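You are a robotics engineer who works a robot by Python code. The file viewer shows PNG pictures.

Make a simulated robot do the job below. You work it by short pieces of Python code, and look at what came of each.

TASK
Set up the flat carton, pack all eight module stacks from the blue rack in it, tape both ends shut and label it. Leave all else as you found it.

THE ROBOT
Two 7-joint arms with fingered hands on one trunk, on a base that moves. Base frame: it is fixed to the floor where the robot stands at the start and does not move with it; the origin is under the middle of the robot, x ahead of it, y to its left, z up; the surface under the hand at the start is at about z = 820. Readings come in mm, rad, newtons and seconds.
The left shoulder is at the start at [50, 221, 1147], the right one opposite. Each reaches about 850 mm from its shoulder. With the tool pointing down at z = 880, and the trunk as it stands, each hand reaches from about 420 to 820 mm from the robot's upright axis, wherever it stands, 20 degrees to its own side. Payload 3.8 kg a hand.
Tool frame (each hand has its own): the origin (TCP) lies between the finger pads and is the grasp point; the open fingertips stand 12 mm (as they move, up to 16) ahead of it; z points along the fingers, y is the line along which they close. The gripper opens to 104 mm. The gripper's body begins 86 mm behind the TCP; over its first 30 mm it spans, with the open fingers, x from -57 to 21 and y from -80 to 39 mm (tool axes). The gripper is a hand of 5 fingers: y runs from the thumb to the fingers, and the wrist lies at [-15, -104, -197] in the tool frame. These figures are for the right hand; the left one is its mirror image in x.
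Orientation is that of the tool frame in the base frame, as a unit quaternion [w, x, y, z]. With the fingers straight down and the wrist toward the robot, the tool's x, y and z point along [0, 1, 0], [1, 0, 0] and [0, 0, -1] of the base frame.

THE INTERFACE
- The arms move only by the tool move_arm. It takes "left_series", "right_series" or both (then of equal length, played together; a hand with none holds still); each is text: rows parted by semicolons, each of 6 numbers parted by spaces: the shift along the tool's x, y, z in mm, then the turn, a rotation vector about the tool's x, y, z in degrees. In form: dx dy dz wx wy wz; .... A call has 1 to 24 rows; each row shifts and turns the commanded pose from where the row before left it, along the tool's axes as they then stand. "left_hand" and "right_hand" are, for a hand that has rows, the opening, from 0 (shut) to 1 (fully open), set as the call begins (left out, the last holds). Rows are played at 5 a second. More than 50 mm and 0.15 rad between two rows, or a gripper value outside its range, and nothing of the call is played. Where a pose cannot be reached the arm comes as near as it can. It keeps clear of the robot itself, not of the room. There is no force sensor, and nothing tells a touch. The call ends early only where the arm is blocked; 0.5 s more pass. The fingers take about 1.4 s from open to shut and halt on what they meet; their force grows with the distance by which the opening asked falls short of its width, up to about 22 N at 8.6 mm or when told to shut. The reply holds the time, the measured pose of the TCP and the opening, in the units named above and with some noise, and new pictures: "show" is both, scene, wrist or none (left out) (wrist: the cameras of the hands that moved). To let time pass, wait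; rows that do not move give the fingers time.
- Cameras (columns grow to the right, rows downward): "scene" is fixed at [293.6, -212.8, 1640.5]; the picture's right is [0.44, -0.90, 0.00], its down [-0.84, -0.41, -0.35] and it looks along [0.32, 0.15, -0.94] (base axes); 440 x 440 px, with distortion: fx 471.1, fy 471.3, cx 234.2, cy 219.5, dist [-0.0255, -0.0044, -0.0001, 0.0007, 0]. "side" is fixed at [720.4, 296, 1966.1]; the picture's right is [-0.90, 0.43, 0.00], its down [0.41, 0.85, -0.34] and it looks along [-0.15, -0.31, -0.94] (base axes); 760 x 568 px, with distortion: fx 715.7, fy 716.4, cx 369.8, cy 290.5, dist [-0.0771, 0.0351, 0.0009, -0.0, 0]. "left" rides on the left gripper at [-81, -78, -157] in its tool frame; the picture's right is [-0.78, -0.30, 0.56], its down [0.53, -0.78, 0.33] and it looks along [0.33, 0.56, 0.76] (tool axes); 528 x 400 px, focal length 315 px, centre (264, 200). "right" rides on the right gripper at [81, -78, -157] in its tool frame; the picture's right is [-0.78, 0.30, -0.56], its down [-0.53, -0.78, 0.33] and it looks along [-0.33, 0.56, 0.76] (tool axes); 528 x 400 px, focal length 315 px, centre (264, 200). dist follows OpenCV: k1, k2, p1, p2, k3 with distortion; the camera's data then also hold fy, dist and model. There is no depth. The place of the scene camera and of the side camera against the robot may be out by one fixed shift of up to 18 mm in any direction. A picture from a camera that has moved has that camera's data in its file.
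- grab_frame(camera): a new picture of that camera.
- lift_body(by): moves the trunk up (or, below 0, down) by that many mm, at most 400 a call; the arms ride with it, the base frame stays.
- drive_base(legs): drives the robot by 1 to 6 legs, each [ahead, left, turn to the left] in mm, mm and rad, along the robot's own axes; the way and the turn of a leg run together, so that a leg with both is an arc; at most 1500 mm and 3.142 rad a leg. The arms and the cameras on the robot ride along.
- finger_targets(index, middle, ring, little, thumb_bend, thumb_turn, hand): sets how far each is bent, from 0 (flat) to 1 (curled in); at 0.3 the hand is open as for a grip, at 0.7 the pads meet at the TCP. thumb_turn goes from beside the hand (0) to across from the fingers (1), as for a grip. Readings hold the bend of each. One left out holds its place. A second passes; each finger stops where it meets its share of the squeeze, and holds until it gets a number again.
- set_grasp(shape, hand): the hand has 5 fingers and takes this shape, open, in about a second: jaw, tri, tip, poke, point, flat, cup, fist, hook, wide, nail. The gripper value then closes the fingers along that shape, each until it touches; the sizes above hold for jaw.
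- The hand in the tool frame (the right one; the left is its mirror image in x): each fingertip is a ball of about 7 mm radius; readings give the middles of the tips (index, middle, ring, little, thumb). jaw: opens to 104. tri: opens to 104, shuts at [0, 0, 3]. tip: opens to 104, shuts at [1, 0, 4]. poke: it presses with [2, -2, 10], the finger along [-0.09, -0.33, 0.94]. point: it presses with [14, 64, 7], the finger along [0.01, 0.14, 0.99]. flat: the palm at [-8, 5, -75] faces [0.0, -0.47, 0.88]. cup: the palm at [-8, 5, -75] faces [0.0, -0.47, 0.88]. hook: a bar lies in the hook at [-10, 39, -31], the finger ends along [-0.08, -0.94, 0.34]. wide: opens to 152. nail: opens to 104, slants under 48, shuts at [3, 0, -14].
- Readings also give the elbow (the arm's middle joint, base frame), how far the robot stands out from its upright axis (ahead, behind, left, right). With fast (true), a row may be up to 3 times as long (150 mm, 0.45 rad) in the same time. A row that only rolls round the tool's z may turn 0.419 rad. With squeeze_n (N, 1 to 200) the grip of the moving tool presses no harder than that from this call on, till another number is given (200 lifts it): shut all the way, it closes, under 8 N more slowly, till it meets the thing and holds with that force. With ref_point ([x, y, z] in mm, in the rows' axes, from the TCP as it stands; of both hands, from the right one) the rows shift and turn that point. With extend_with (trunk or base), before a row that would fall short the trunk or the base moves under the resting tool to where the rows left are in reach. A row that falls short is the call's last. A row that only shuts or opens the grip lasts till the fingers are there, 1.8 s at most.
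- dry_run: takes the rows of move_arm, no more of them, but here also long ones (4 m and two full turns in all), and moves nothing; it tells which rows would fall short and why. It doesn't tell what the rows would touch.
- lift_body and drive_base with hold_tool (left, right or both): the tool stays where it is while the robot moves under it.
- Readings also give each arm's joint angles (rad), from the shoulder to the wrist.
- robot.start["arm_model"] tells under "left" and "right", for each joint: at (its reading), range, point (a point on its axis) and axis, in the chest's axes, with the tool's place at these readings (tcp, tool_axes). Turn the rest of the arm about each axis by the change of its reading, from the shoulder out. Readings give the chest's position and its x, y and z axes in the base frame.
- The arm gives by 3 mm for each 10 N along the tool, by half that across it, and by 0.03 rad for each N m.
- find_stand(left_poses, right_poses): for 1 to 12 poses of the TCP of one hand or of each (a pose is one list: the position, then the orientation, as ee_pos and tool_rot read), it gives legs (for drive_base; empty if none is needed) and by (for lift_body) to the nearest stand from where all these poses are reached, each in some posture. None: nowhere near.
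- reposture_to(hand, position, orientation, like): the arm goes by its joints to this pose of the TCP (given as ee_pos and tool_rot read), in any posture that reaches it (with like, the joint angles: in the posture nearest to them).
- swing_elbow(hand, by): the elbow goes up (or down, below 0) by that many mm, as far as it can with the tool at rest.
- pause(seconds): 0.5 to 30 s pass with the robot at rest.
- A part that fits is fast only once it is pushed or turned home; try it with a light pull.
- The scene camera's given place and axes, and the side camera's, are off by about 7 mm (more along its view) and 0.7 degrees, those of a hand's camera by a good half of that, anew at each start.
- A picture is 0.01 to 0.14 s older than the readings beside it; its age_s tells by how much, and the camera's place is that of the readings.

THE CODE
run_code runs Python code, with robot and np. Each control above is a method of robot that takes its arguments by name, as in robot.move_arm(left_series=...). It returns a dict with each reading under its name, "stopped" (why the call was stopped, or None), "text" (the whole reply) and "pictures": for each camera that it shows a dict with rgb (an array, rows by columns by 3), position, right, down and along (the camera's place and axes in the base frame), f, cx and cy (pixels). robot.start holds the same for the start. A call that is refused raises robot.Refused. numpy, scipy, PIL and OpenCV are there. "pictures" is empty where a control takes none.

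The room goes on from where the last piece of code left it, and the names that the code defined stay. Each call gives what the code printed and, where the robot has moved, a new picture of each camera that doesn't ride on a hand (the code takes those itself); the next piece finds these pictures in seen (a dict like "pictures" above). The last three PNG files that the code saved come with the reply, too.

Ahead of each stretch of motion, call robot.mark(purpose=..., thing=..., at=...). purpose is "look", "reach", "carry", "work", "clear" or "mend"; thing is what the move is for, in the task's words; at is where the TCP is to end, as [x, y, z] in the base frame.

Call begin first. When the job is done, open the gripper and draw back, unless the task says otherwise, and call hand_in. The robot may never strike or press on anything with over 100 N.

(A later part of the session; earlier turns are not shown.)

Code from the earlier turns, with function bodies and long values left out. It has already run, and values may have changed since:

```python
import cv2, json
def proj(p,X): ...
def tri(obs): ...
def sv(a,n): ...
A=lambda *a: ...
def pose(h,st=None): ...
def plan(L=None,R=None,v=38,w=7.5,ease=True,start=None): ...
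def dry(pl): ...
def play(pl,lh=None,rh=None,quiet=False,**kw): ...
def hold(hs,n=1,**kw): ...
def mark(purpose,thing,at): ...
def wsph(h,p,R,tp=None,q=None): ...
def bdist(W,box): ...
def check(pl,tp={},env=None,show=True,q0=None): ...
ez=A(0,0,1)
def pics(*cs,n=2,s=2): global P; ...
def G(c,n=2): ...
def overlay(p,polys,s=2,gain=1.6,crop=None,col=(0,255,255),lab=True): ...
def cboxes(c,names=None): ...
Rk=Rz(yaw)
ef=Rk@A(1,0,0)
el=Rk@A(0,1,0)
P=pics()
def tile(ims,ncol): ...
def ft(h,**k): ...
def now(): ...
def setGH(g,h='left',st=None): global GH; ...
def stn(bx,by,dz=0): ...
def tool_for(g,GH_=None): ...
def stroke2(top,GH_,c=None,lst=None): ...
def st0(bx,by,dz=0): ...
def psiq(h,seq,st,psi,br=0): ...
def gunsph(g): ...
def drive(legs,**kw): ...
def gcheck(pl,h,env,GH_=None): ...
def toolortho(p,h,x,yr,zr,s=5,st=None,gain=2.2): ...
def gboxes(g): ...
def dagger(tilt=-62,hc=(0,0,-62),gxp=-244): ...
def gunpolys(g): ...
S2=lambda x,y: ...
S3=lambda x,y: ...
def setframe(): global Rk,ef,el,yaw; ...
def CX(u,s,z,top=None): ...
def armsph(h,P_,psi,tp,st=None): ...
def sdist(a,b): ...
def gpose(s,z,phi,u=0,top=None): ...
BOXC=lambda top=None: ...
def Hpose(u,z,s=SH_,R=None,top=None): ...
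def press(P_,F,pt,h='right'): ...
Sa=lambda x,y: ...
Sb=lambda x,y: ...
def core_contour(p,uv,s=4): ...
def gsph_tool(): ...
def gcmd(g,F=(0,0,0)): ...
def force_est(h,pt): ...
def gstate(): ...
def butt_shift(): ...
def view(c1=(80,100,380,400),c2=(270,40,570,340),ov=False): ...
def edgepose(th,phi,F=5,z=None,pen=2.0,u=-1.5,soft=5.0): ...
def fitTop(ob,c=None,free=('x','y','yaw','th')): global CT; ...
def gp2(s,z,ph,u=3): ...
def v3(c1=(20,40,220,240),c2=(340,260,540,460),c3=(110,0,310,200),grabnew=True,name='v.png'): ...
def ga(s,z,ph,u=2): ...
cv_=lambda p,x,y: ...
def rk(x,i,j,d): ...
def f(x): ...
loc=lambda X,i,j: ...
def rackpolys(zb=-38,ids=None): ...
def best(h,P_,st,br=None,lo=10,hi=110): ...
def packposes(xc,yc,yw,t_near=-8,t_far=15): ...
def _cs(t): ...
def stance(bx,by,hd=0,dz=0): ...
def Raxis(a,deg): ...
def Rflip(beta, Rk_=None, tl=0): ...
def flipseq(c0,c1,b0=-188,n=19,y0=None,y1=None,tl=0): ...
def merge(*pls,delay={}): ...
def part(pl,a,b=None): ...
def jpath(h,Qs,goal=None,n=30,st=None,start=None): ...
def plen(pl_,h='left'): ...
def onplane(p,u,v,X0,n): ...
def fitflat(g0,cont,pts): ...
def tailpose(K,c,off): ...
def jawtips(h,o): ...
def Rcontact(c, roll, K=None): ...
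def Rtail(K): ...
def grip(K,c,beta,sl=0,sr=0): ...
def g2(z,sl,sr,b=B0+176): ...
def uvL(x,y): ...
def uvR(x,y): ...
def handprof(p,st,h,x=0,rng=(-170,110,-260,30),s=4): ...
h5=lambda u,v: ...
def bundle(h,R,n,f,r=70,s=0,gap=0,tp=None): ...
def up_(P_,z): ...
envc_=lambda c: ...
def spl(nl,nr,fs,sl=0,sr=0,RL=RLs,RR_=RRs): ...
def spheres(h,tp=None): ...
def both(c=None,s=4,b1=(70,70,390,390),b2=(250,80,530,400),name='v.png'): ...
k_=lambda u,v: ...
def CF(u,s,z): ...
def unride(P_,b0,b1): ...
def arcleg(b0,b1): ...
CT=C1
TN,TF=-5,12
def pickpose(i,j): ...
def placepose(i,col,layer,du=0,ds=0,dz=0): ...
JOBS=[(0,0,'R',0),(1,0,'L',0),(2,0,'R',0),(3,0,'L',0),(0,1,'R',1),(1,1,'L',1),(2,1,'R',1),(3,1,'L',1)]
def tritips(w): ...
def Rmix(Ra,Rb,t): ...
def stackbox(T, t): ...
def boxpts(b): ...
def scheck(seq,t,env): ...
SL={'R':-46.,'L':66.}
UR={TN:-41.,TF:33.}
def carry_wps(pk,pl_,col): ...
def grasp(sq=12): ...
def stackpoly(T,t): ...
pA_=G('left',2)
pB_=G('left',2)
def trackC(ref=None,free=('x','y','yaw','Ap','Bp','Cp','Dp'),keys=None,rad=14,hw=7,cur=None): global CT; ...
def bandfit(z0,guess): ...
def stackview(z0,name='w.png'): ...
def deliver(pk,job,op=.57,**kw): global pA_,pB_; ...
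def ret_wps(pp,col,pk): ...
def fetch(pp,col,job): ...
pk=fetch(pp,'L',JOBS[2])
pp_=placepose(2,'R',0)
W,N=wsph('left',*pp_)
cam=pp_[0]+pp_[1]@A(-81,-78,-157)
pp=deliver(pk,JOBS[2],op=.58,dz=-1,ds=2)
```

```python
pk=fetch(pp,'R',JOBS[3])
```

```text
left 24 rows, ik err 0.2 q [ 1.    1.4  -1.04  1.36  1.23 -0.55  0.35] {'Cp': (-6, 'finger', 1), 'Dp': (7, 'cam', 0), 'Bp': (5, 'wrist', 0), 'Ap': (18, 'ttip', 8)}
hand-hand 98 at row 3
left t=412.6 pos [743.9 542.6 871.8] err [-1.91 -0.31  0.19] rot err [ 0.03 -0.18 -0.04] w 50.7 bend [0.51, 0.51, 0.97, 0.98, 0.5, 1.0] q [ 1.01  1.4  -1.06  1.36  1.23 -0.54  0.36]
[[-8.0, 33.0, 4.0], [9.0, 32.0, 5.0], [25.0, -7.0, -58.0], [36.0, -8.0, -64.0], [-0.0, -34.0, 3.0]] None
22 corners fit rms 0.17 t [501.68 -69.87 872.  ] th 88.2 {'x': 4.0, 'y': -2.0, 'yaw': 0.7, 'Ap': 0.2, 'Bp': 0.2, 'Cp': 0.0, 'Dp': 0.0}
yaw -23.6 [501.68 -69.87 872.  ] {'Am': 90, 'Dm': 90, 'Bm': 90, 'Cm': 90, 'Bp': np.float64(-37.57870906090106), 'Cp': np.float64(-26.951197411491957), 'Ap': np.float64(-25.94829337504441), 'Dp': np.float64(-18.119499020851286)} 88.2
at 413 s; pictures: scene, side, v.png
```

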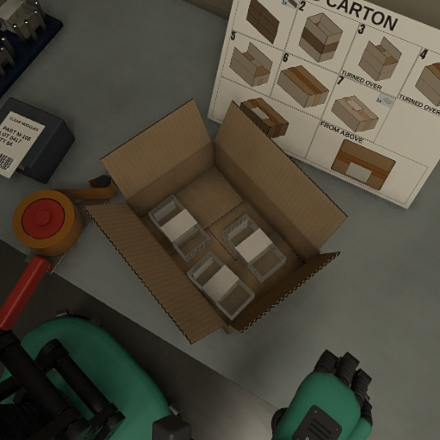

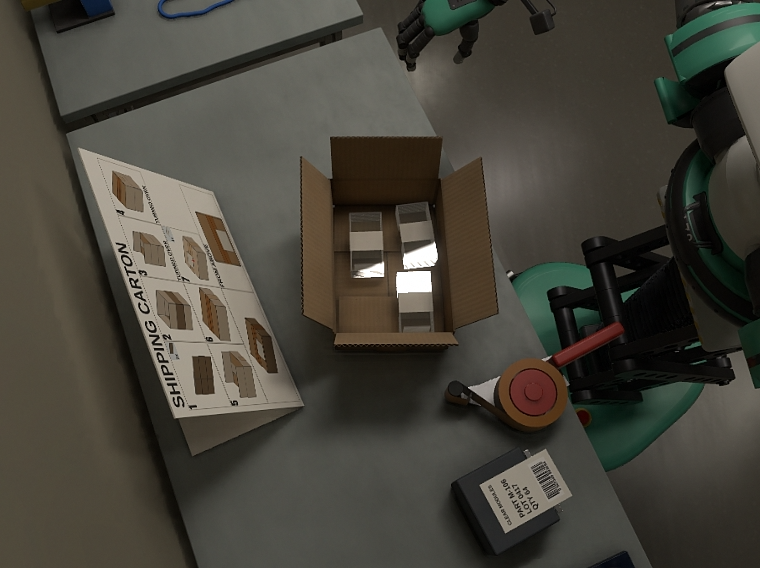

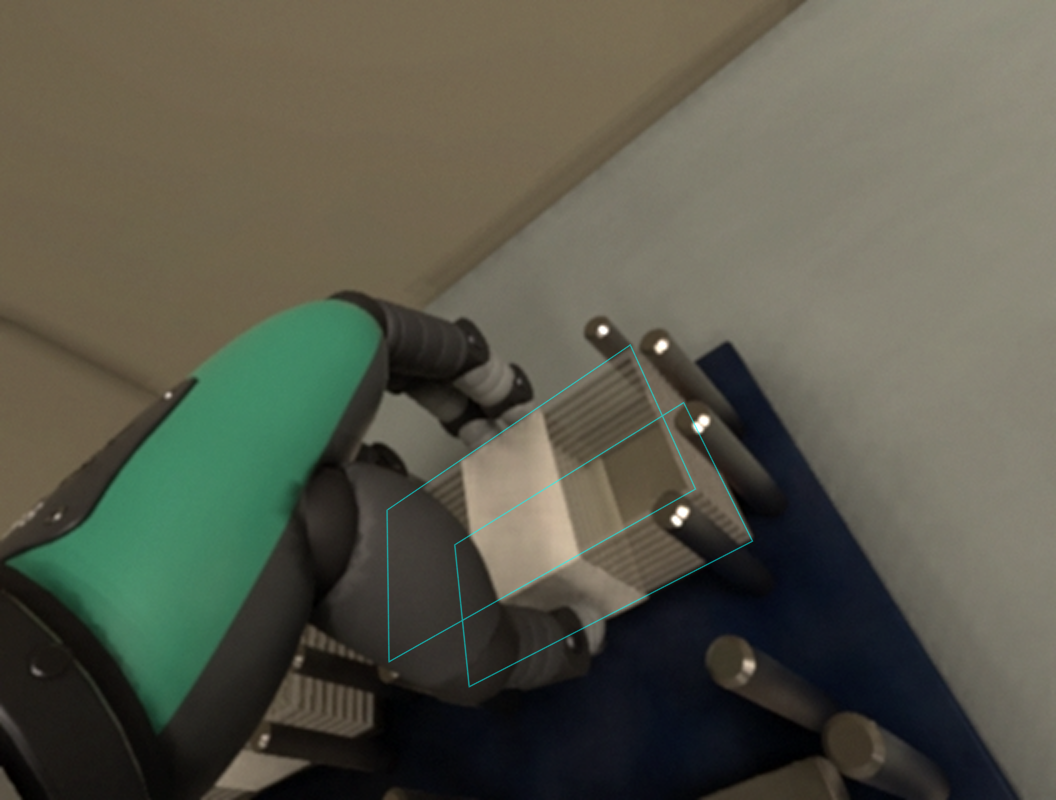

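View /workdir/runs/start0/w.png

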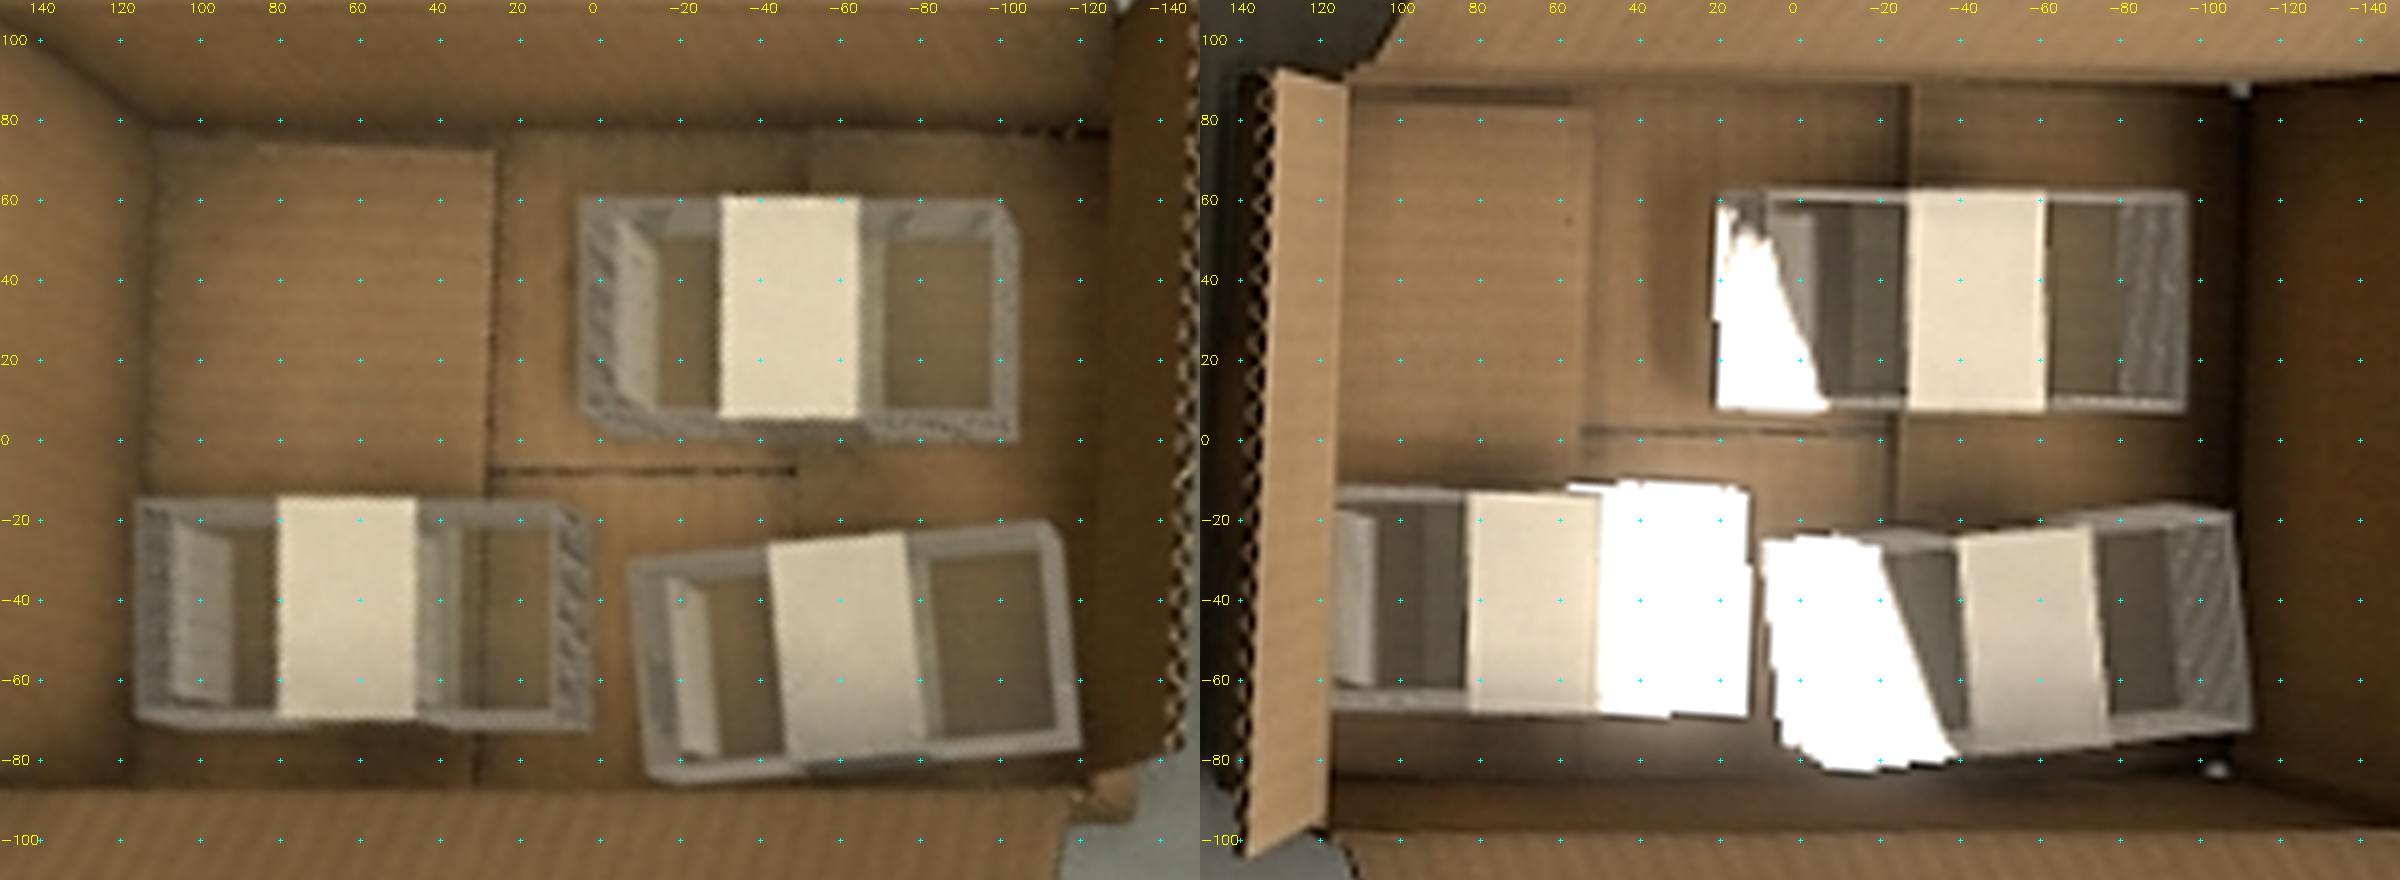

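```python
pp=deliver(pk,JOBS[3],op=.555,dz=-1,du=-1.5)
pk=fetch(pp,'L',JOBS[4])
```

```text
left 26 rows, ik err 0.2 q [ 1.21  0.4  -1.36  1.69  0.32 -1.27  1.23] {'C': (-3, 'finger', 23), 'Cp': (-1, 'finger', 22), 'B': (30, 'flange', 25), 'Bp': (-5, 'wrist', 25), 'A': (6, 'finger', 25), 'Ap': (6, 'finger', 25)}
hand-hand 174 at row 17
{'A': (8, 20), 'Ap': (9, 21)}
left t=418.8 pos [562.3 -23.8 852.5] err [1.17 0.04 1.  ] rot err [-0.21  0.19  0.22] w 49.0 bend [0.52, 0.52, 1.0, 1.0, 0.5, 1.0] q [ 1.24  0.41 -1.38  1.69  0.34 -1.27  1.24]
left t=420.0 pos [561.5 -24.1 853.3] err [ 0.37 -0.26  1.8 ] rot err [-0.12  0.26  0.32] w 58.9 bend [0.48, 0.49, 1.0, 1.0, 0.46, 0.99] q [ 1.23  0.41 -1.38  1.69  0.34 -1.27  1.24]
left 26 rows, ik err 0.3 q [ 1.45  2.28 -1.68  1.81  1.87 -0.7  -0.36] {'Cp': (-4, 'finger', 1), 'Bp': (3, 'wrist', 0), 'A': (9, 'finger', 0), 'Ap': (9, 'finger', 0)}
hand-hand 179 at row 4
left t=428.2 pos [437.6 713.8 874. ] err [-1.53  1.51  0.39] rot err [-0.14  0.19 -0.02] w 51.0 bend [0.49, 0.49, 0.98, 0.99, 0.52, 1.0] q [ 1.45  2.28 -1.68  1.8   1.89 -0.7  -0.38]
[[-8.0, 35.0, 4.0], [9.0, 35.0, 4.0], [26.0, -7.0, -60.0], [35.0, -8.0, -66.0], [-0.0, -30.0, 3.0]] None
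22 corners fit rms 0.16 t [502.59 -70.35 872.  ] th 88.2 {'x': 0.9, 'y': -0.5, 'yaw': -0.3, 'Ap': -0.1, 'Bp': 0.1, 'Cp': -0.1, 'Dp': 0.1}
yaw -23.9 [502.59 -70.35 872.  ] {'Am': 90, 'Dm': 90, 'Bm': 90, 'Cm': 90, 'Bp': np.float64(-37.458832827372575), 'Cp': np.float64(-27.019844719101332), 'Ap': np.float64(-26.048404488283953), 'Dp': np.float64(-18.05098891389256)} 88.2
at 428 s; pictures: scene, side, v.png
```

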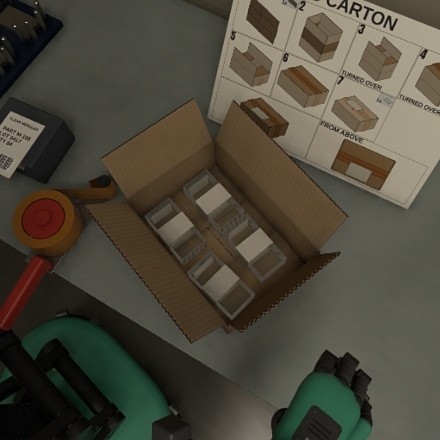

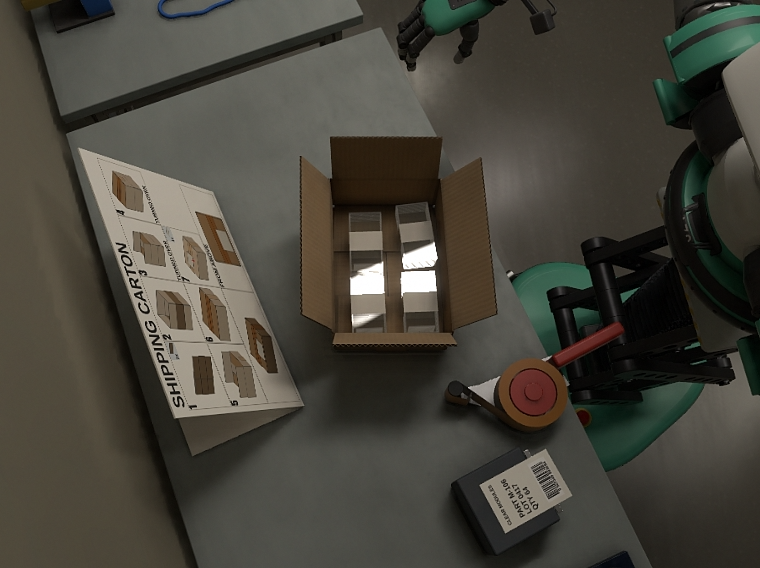

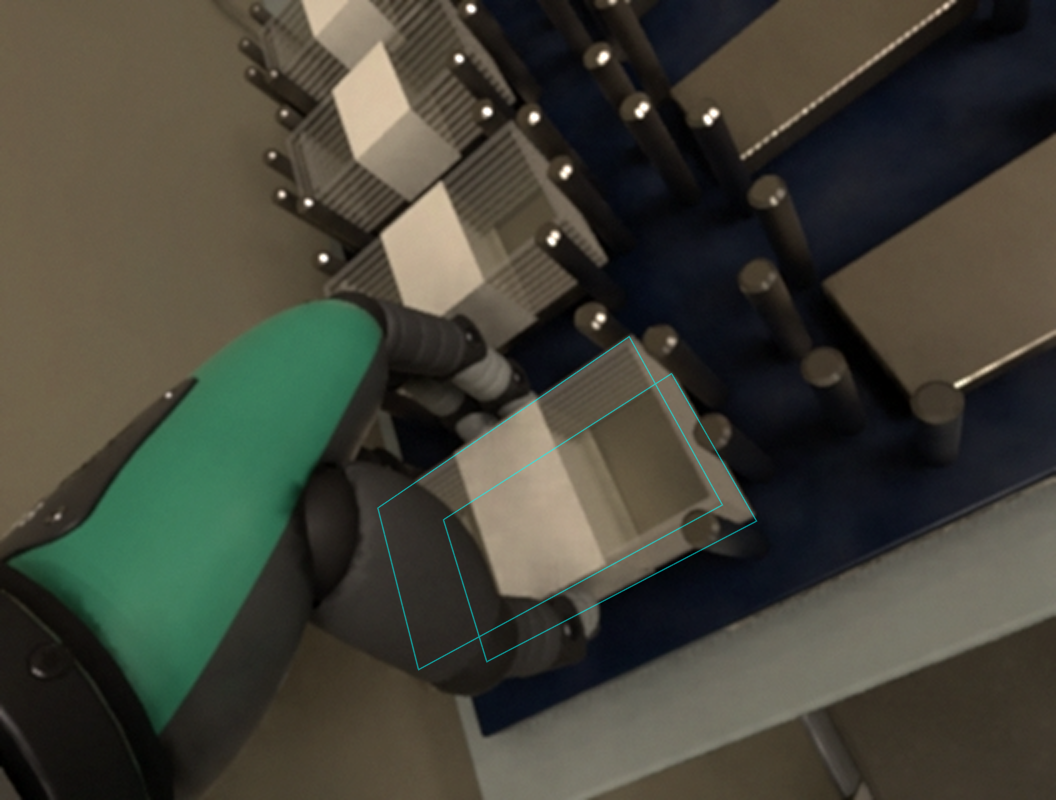

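View /workdir/runs/start0/w.png

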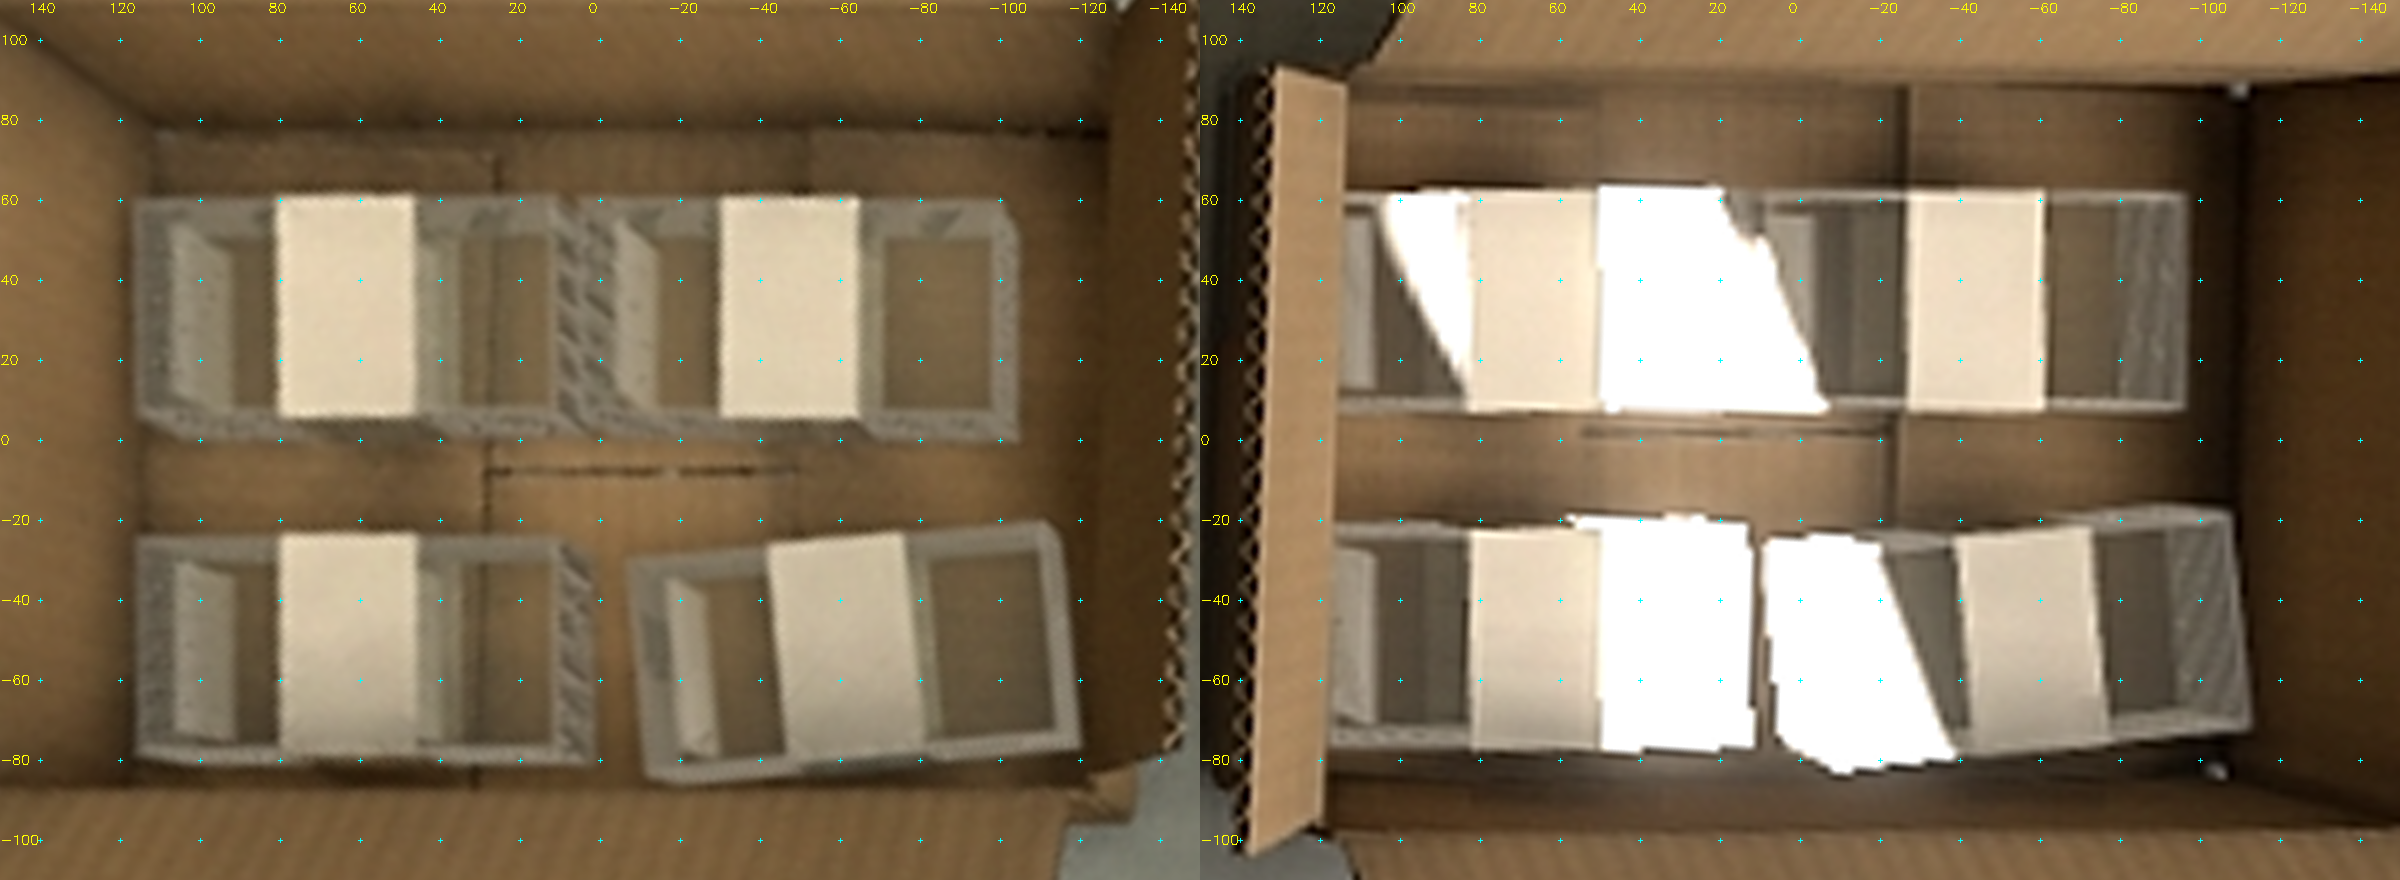

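```python
pp=deliver(pk,JOBS[4],op=.555,dz=-1,du=-2,ds=-8)
pk=fetch(pp,'R',JOBS[5])
```

```text
left 30 rows, ik err 0.2 q [ 1.19  0.01 -1.19  1.56  0.49 -1.67  1.14] {'Dp': (37, 'cam', 29), 'B': (8, 'ttip', 26), 'Bp': (9, 'ttip', 26), 'Ap': (32, 'tip', 17)}
hand-hand 87 at row 24
{'D': (20, 25), 'Dp': (20, 25), 'B': (18, 25), 'Bp': (19, 25), 'Ap': (15, 19)}
left t=435.2 pos [ 441.7 -102.2  890.3] err [0.32 0.07 0.8 ] rot err [-0.03 -0.27  0.32] w 50.4 bend [0.49, 0.49, 1.0, 1.0, 0.52, 1.0] q [ 1.44  0.08 -1.44  1.56  0.75 -1.54  1.33]
left t=436.5 pos [ 442.7 -102.4  889.3] err [ 1.32 -0.13 -0.2 ] rot err [ 0.01 -0.12  0.32] w 56.1 bend [0.47, 0.47, 1.0, 1.0, 0.49, 1.0] q [ 1.44  0.07 -1.44  1.56  0.75 -1.54  1.33]
left 26 rows, ik err 0.2 q [ 1.29  1.95 -1.51  1.53  1.9  -0.7  -0.28] {'Bp': (3, 'ttip', 1), 'Ap': (17, 'tip', 7)}
hand-hand 88 at row 2
left t=445.0 pos [543.9 708.1 875. ] err [-0.42  2.02  1.39] rot err [ 0.17 -0.14 -0.04] w 50.3 bend [0.5, 0.5, 0.99, 1.0, 0.52, 1.0] q [ 1.32  1.95 -1.53  1.53  1.89 -0.7  -0.28]
[[-8.0, 34.0, 4.0], [9.0, 34.0, 4.0], [25.0, -7.0, -61.0], [36.0, -8.0, -67.0], [0.0, -32.0, 3.0]] None
23 corners fit rms 0.14 t [501.34 -70.18 872.  ] th 88.2 {'x': -1.2, 'y': 0.2, 'yaw': -0.3, 'Ap': 0.1, 'Bp': -0.2, 'Cp': 0.1, 'Dp': -0.1}
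yaw -24.3 [501.34 -70.18 872.  ] {'Am': 90, 'Dm': 90, 'Bm': 90, 'Cm': 90, 'Bp': np.float64(-37.62298364285895), 'Cp': np.float64(-26.876975624440146), 'Ap': np.float64(-25.934450185357647), 'Dp': np.float64(-18.11232965708705)} 88.2
at 445 s; pictures: scene, side, v.png
```

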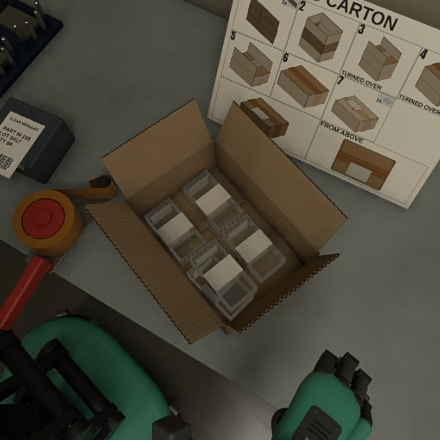

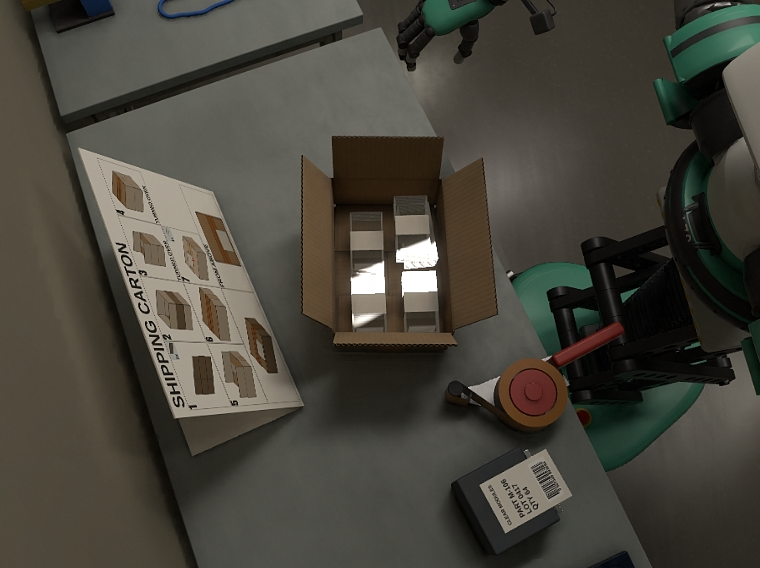

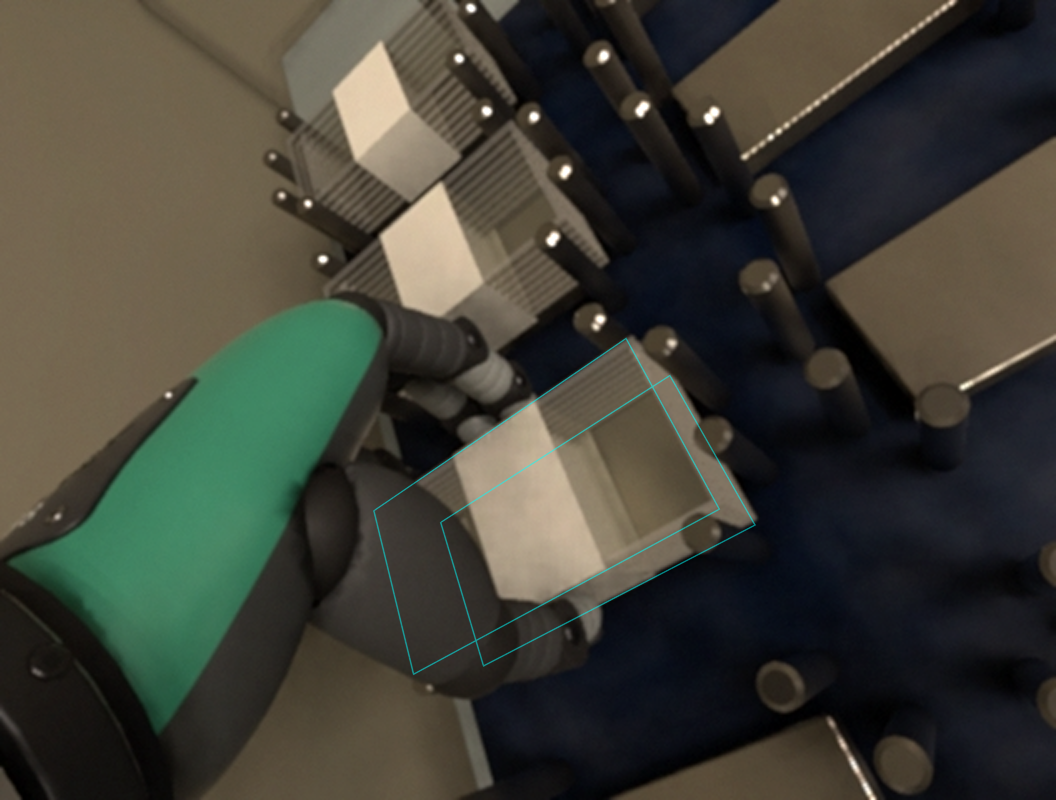

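View /workdir/runs/start0/w.png

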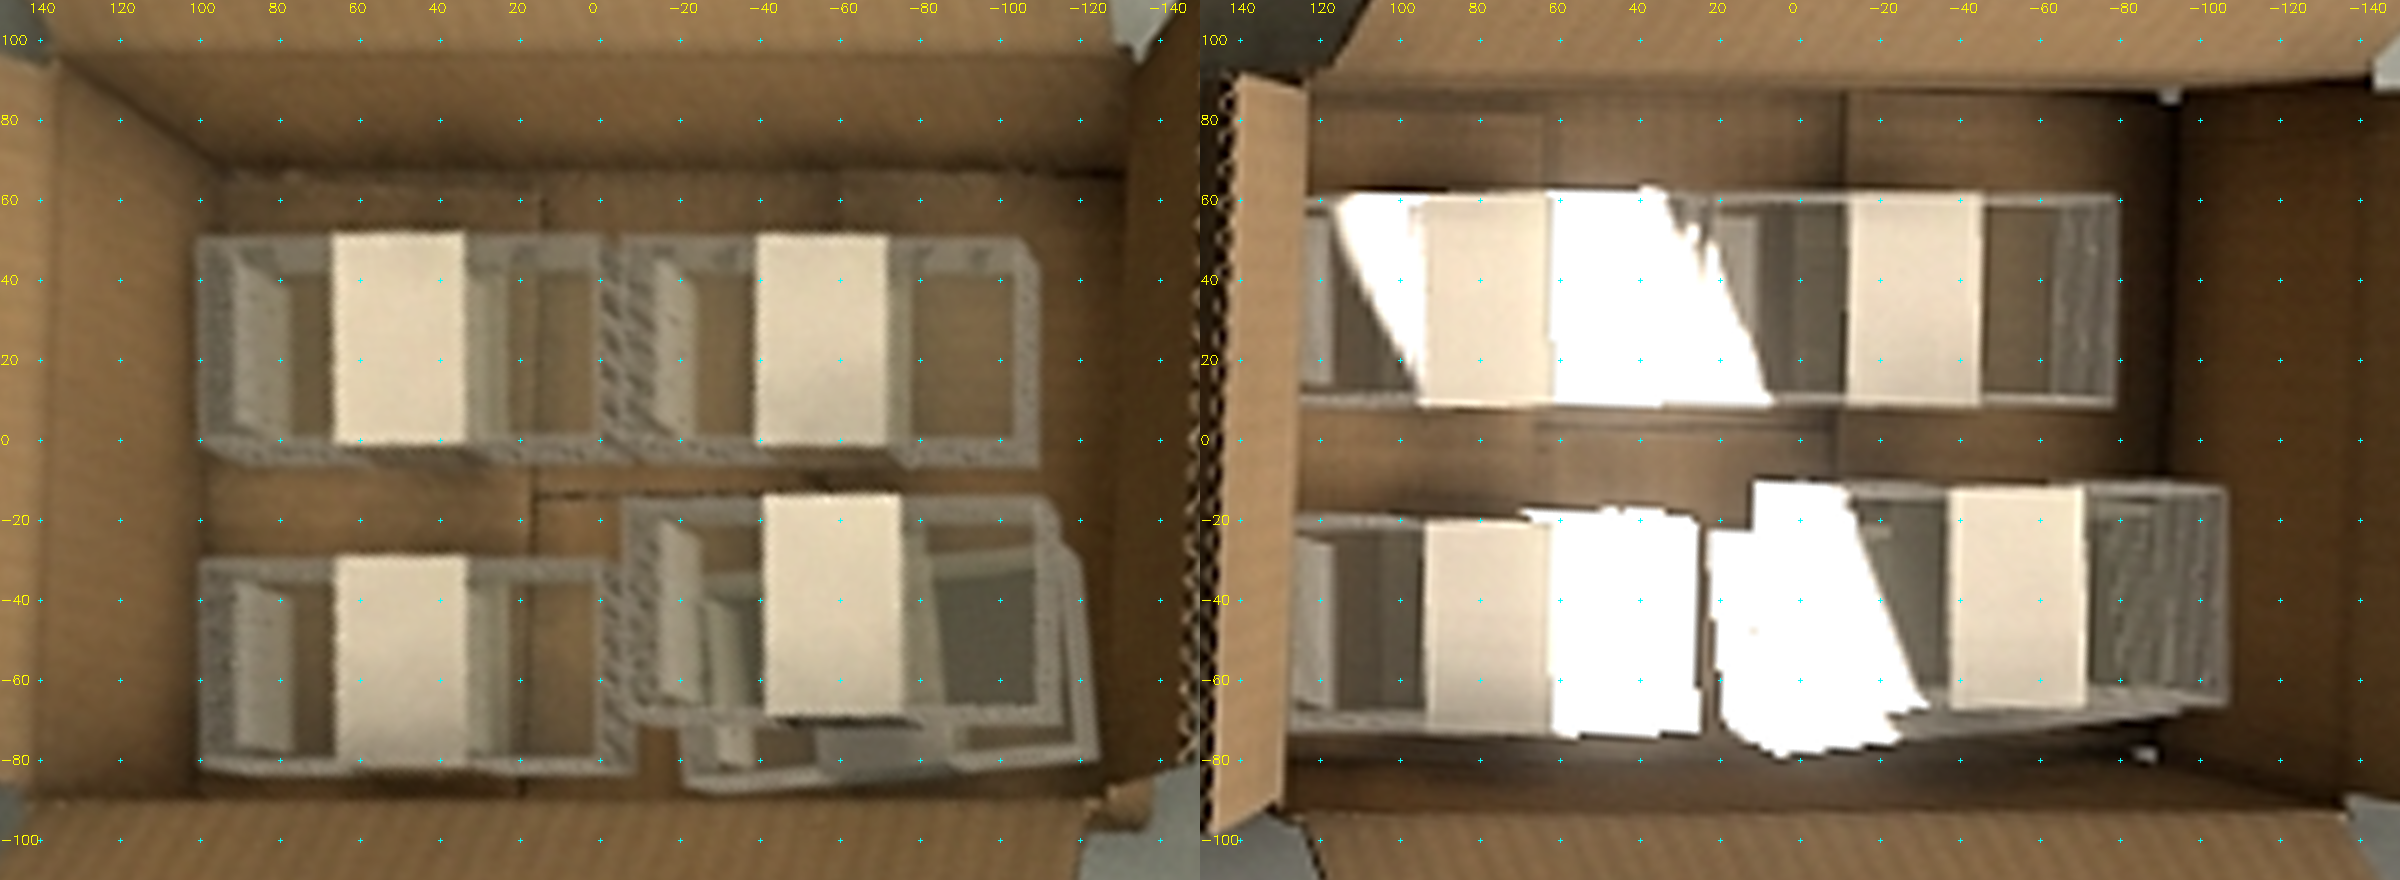

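```python
pp=deliver(pk,JOBS[5],op=.555,dz=-1,du=-2,ds=-2)
pk=fetch(pp,'L',JOBS[6])
```

```text
left 28 rows, ik err 0.2 q [ 1.26  0.42 -1.24  1.85  0.68 -1.58  1.14] {'B': (7, 'ttip', 24), 'Bp': (8, 'ttip', 24), 'A': (22, 'finger', 27), 'Ap': (21, 'finger', 27)}
hand-hand 160 at row 20
{'B': (18, 23), 'Bp': (19, 23), 'A': (13, 27), 'Ap': (13, 23)}
left t=451.6 pos [489.    5.9 890.9] err [0.56 0.06 1.4 ] rot err [ 0.01  0.06 -0.01] w 49.6 bend [0.5, 0.5, 1.0, 1.0, 0.51, 1.0] q [ 1.36  0.45 -1.34  1.84  0.76 -1.52  1.2 ]
left t=452.9 pos [489.    5.9 890.8] err [0.56 0.06 1.3 ] rot err [ 0.01  0.06 -0.01] w 56.2 bend [0.47, 0.48, 1.0, 1.0, 0.49, 1.0] q [ 1.36  0.45 -1.34  1.85  0.76 -1.52  1.2 ]
left 24 rows, ik err 0.2 q [ 1.28  1.74 -1.54  1.32  2.16 -0.39 -0.52] {'Bp': (3, 'ttip', 1), 'A': (31, 'finger', 0), 'Ap': (21, 'tip', 5)}
hand-hand 165 at row 3
left t=460.3 pos [649.3 700.4 872.6] err [-0.21  0.52  0.99] rot err [-0.14  0.31  0.1 ] w 50.2 bend [0.51, 0.51, 0.98, 0.99, 0.51, 1.0] q [ 1.28  1.74 -1.55  1.32  2.15 -0.39 -0.5 ]
[[-9.0, 32.0, 4.0], [8.0, 33.0, 3.0], [25.0, -8.0, -61.0], [37.0, -8.0, -66.0], [-0.0, -33.0, 2.0]] None
21 corners fit rms 0.18 t [499.1  -68.37 872.  ] th 88.2 {'x': -2.2, 'y': 1.8, 'yaw': 0.8, 'Ap': -0.2, 'Bp': -0.1, 'Cp': -0.2, 'Dp': 0.1}
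yaw -23.4 [499.1  -68.37 872.  ] {'Am': 90, 'Dm': 90, 'Bm': 90, 'Cm': 90, 'Bp': np.float64(-37.722178399621605), 'Cp': np.float64(-27.04894544487658), 'Ap': np.float64(-26.1147861740992), 'Dp': np.float64(-18.02603462980462)} 88.2
at 460 s; pictures: scene, side, v.png
```

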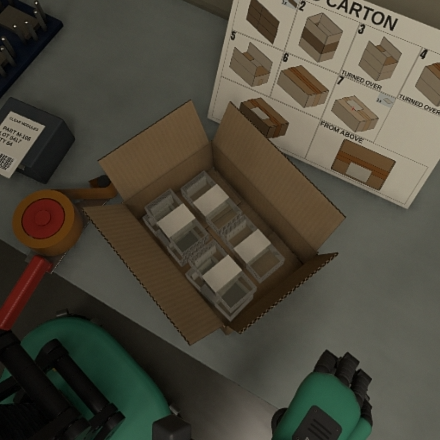

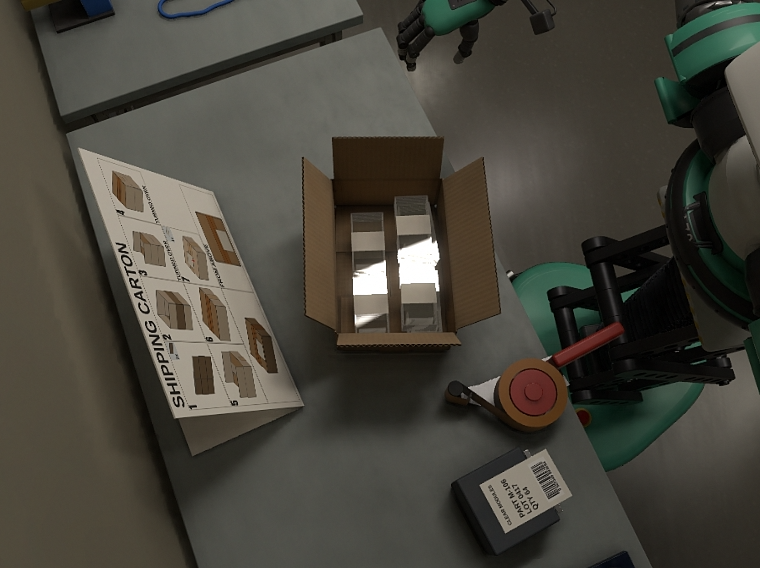

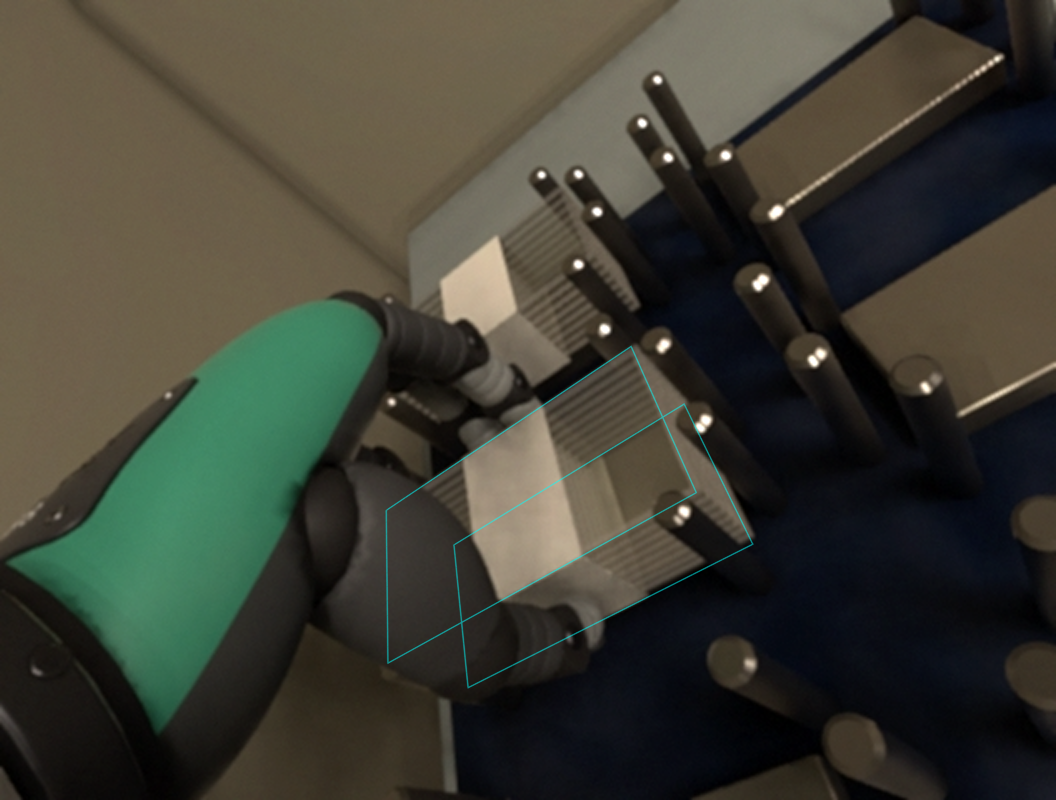

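View /workdir/runs/start0/w.png

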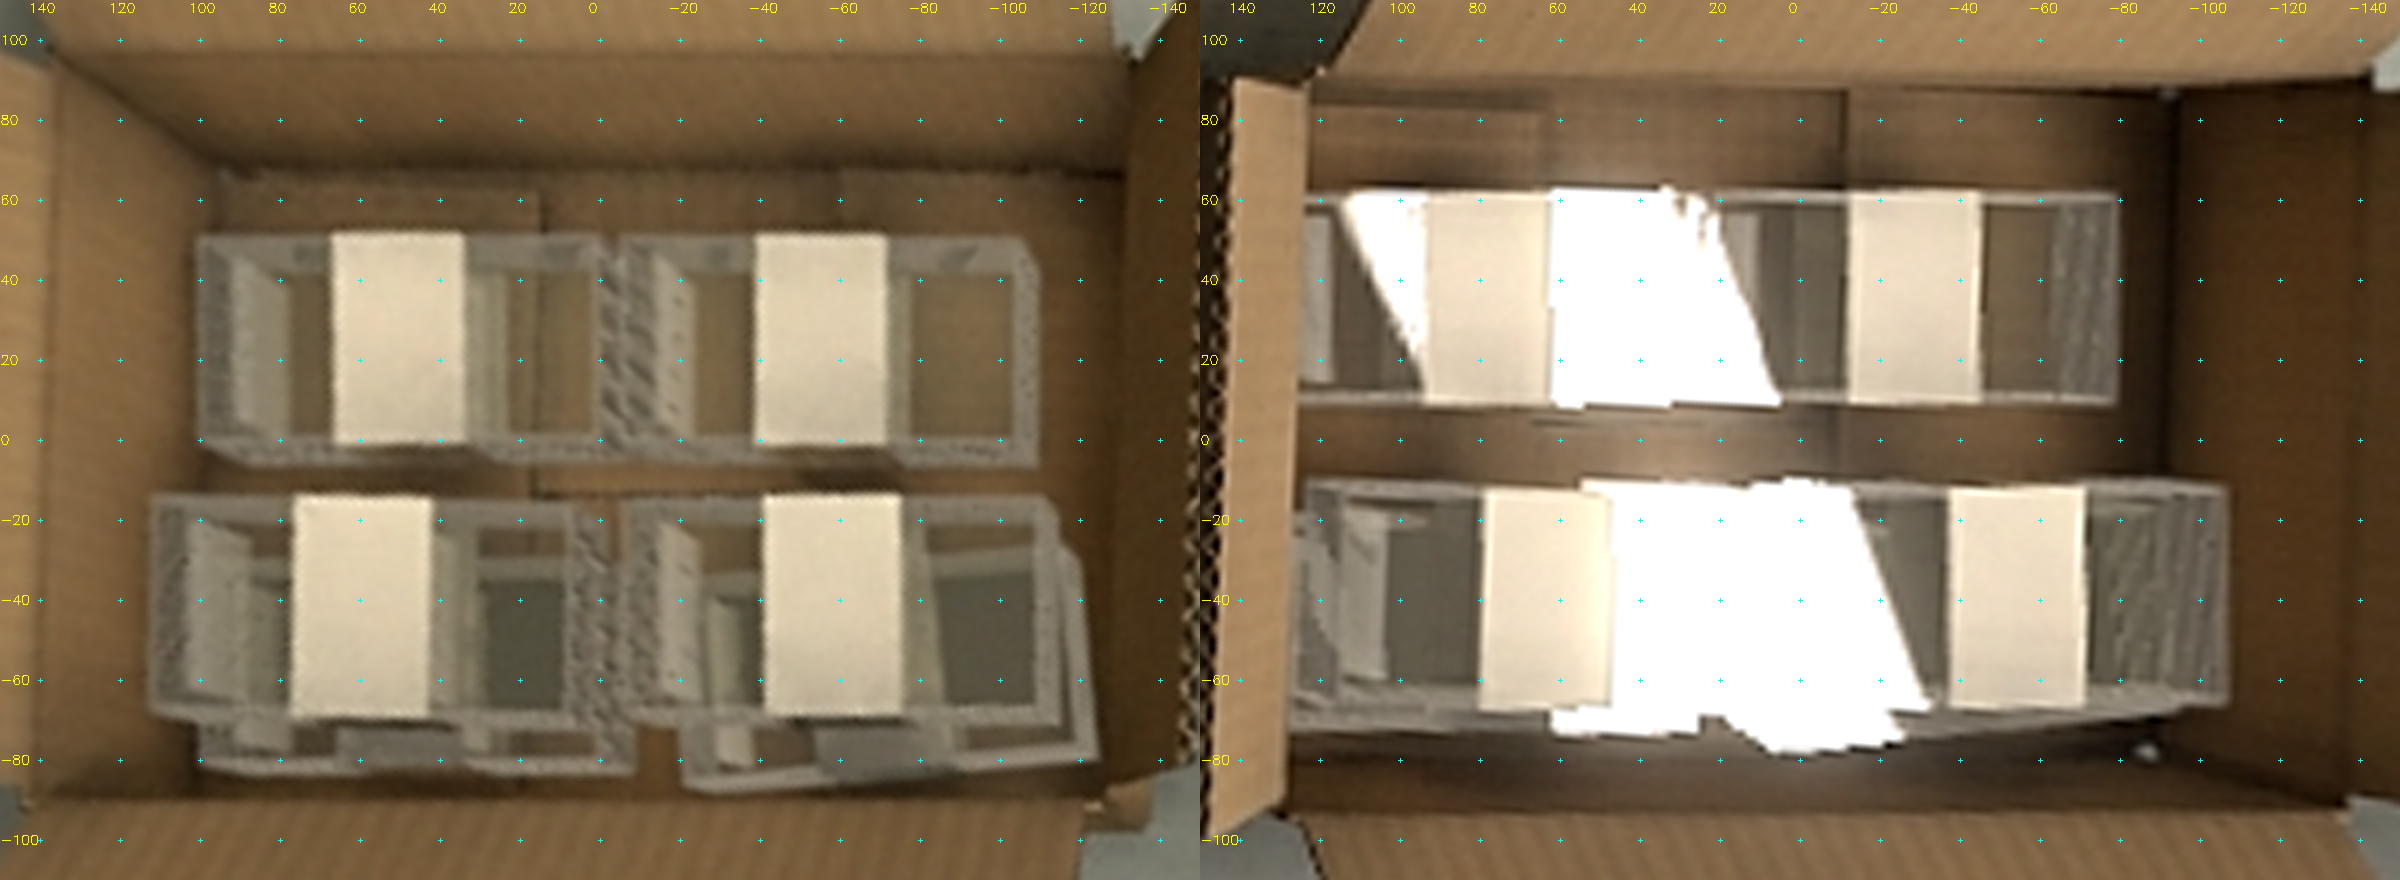

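```python
import inspect
pp=deliver(pk,JOBS[6],op=.555,dz=-1,du=-1.5,ds=-4)
```

```text
left 30 rows, ik err 0.3 q [ 1.27  0.05 -1.35  1.46  0.3  -1.41  1.25] {'C': (-2, 'finger', 29), 'Cp': (-2, 'finger', 29), 'Dp': (11, 'cam', 29), 'Bp': (22, 'wrist', 29), 'Ap': (29, 'ttip', 17)}
hand-hand 92 at row 25
{'Ap': (16, 19)}
left t=467.1 pos [ 512.4 -128.4  888.2] err [0.14 0.16 0.7 ] rot err [-0.07 -0.01 -0.12] w 48.9 bend [0.51, 0.51, 1.0, 1.0, 0.52, 1.0] q [ 1.37  0.07 -1.45  1.47  0.39 -1.38  1.32]
left t=468.1 pos [ 512.3 -128.5  888.5] err [0.04 0.06 1.  ] rot err [-0.17 -0.07 -0.13] w 57.9 bend [0.48, 0.48, 1.0, 1.0, 0.48, 1.0] q [ 1.37  0.07 -1.45  1.47  0.39 -1.38  1.32]
at 468 s; pictures: scene, side
```

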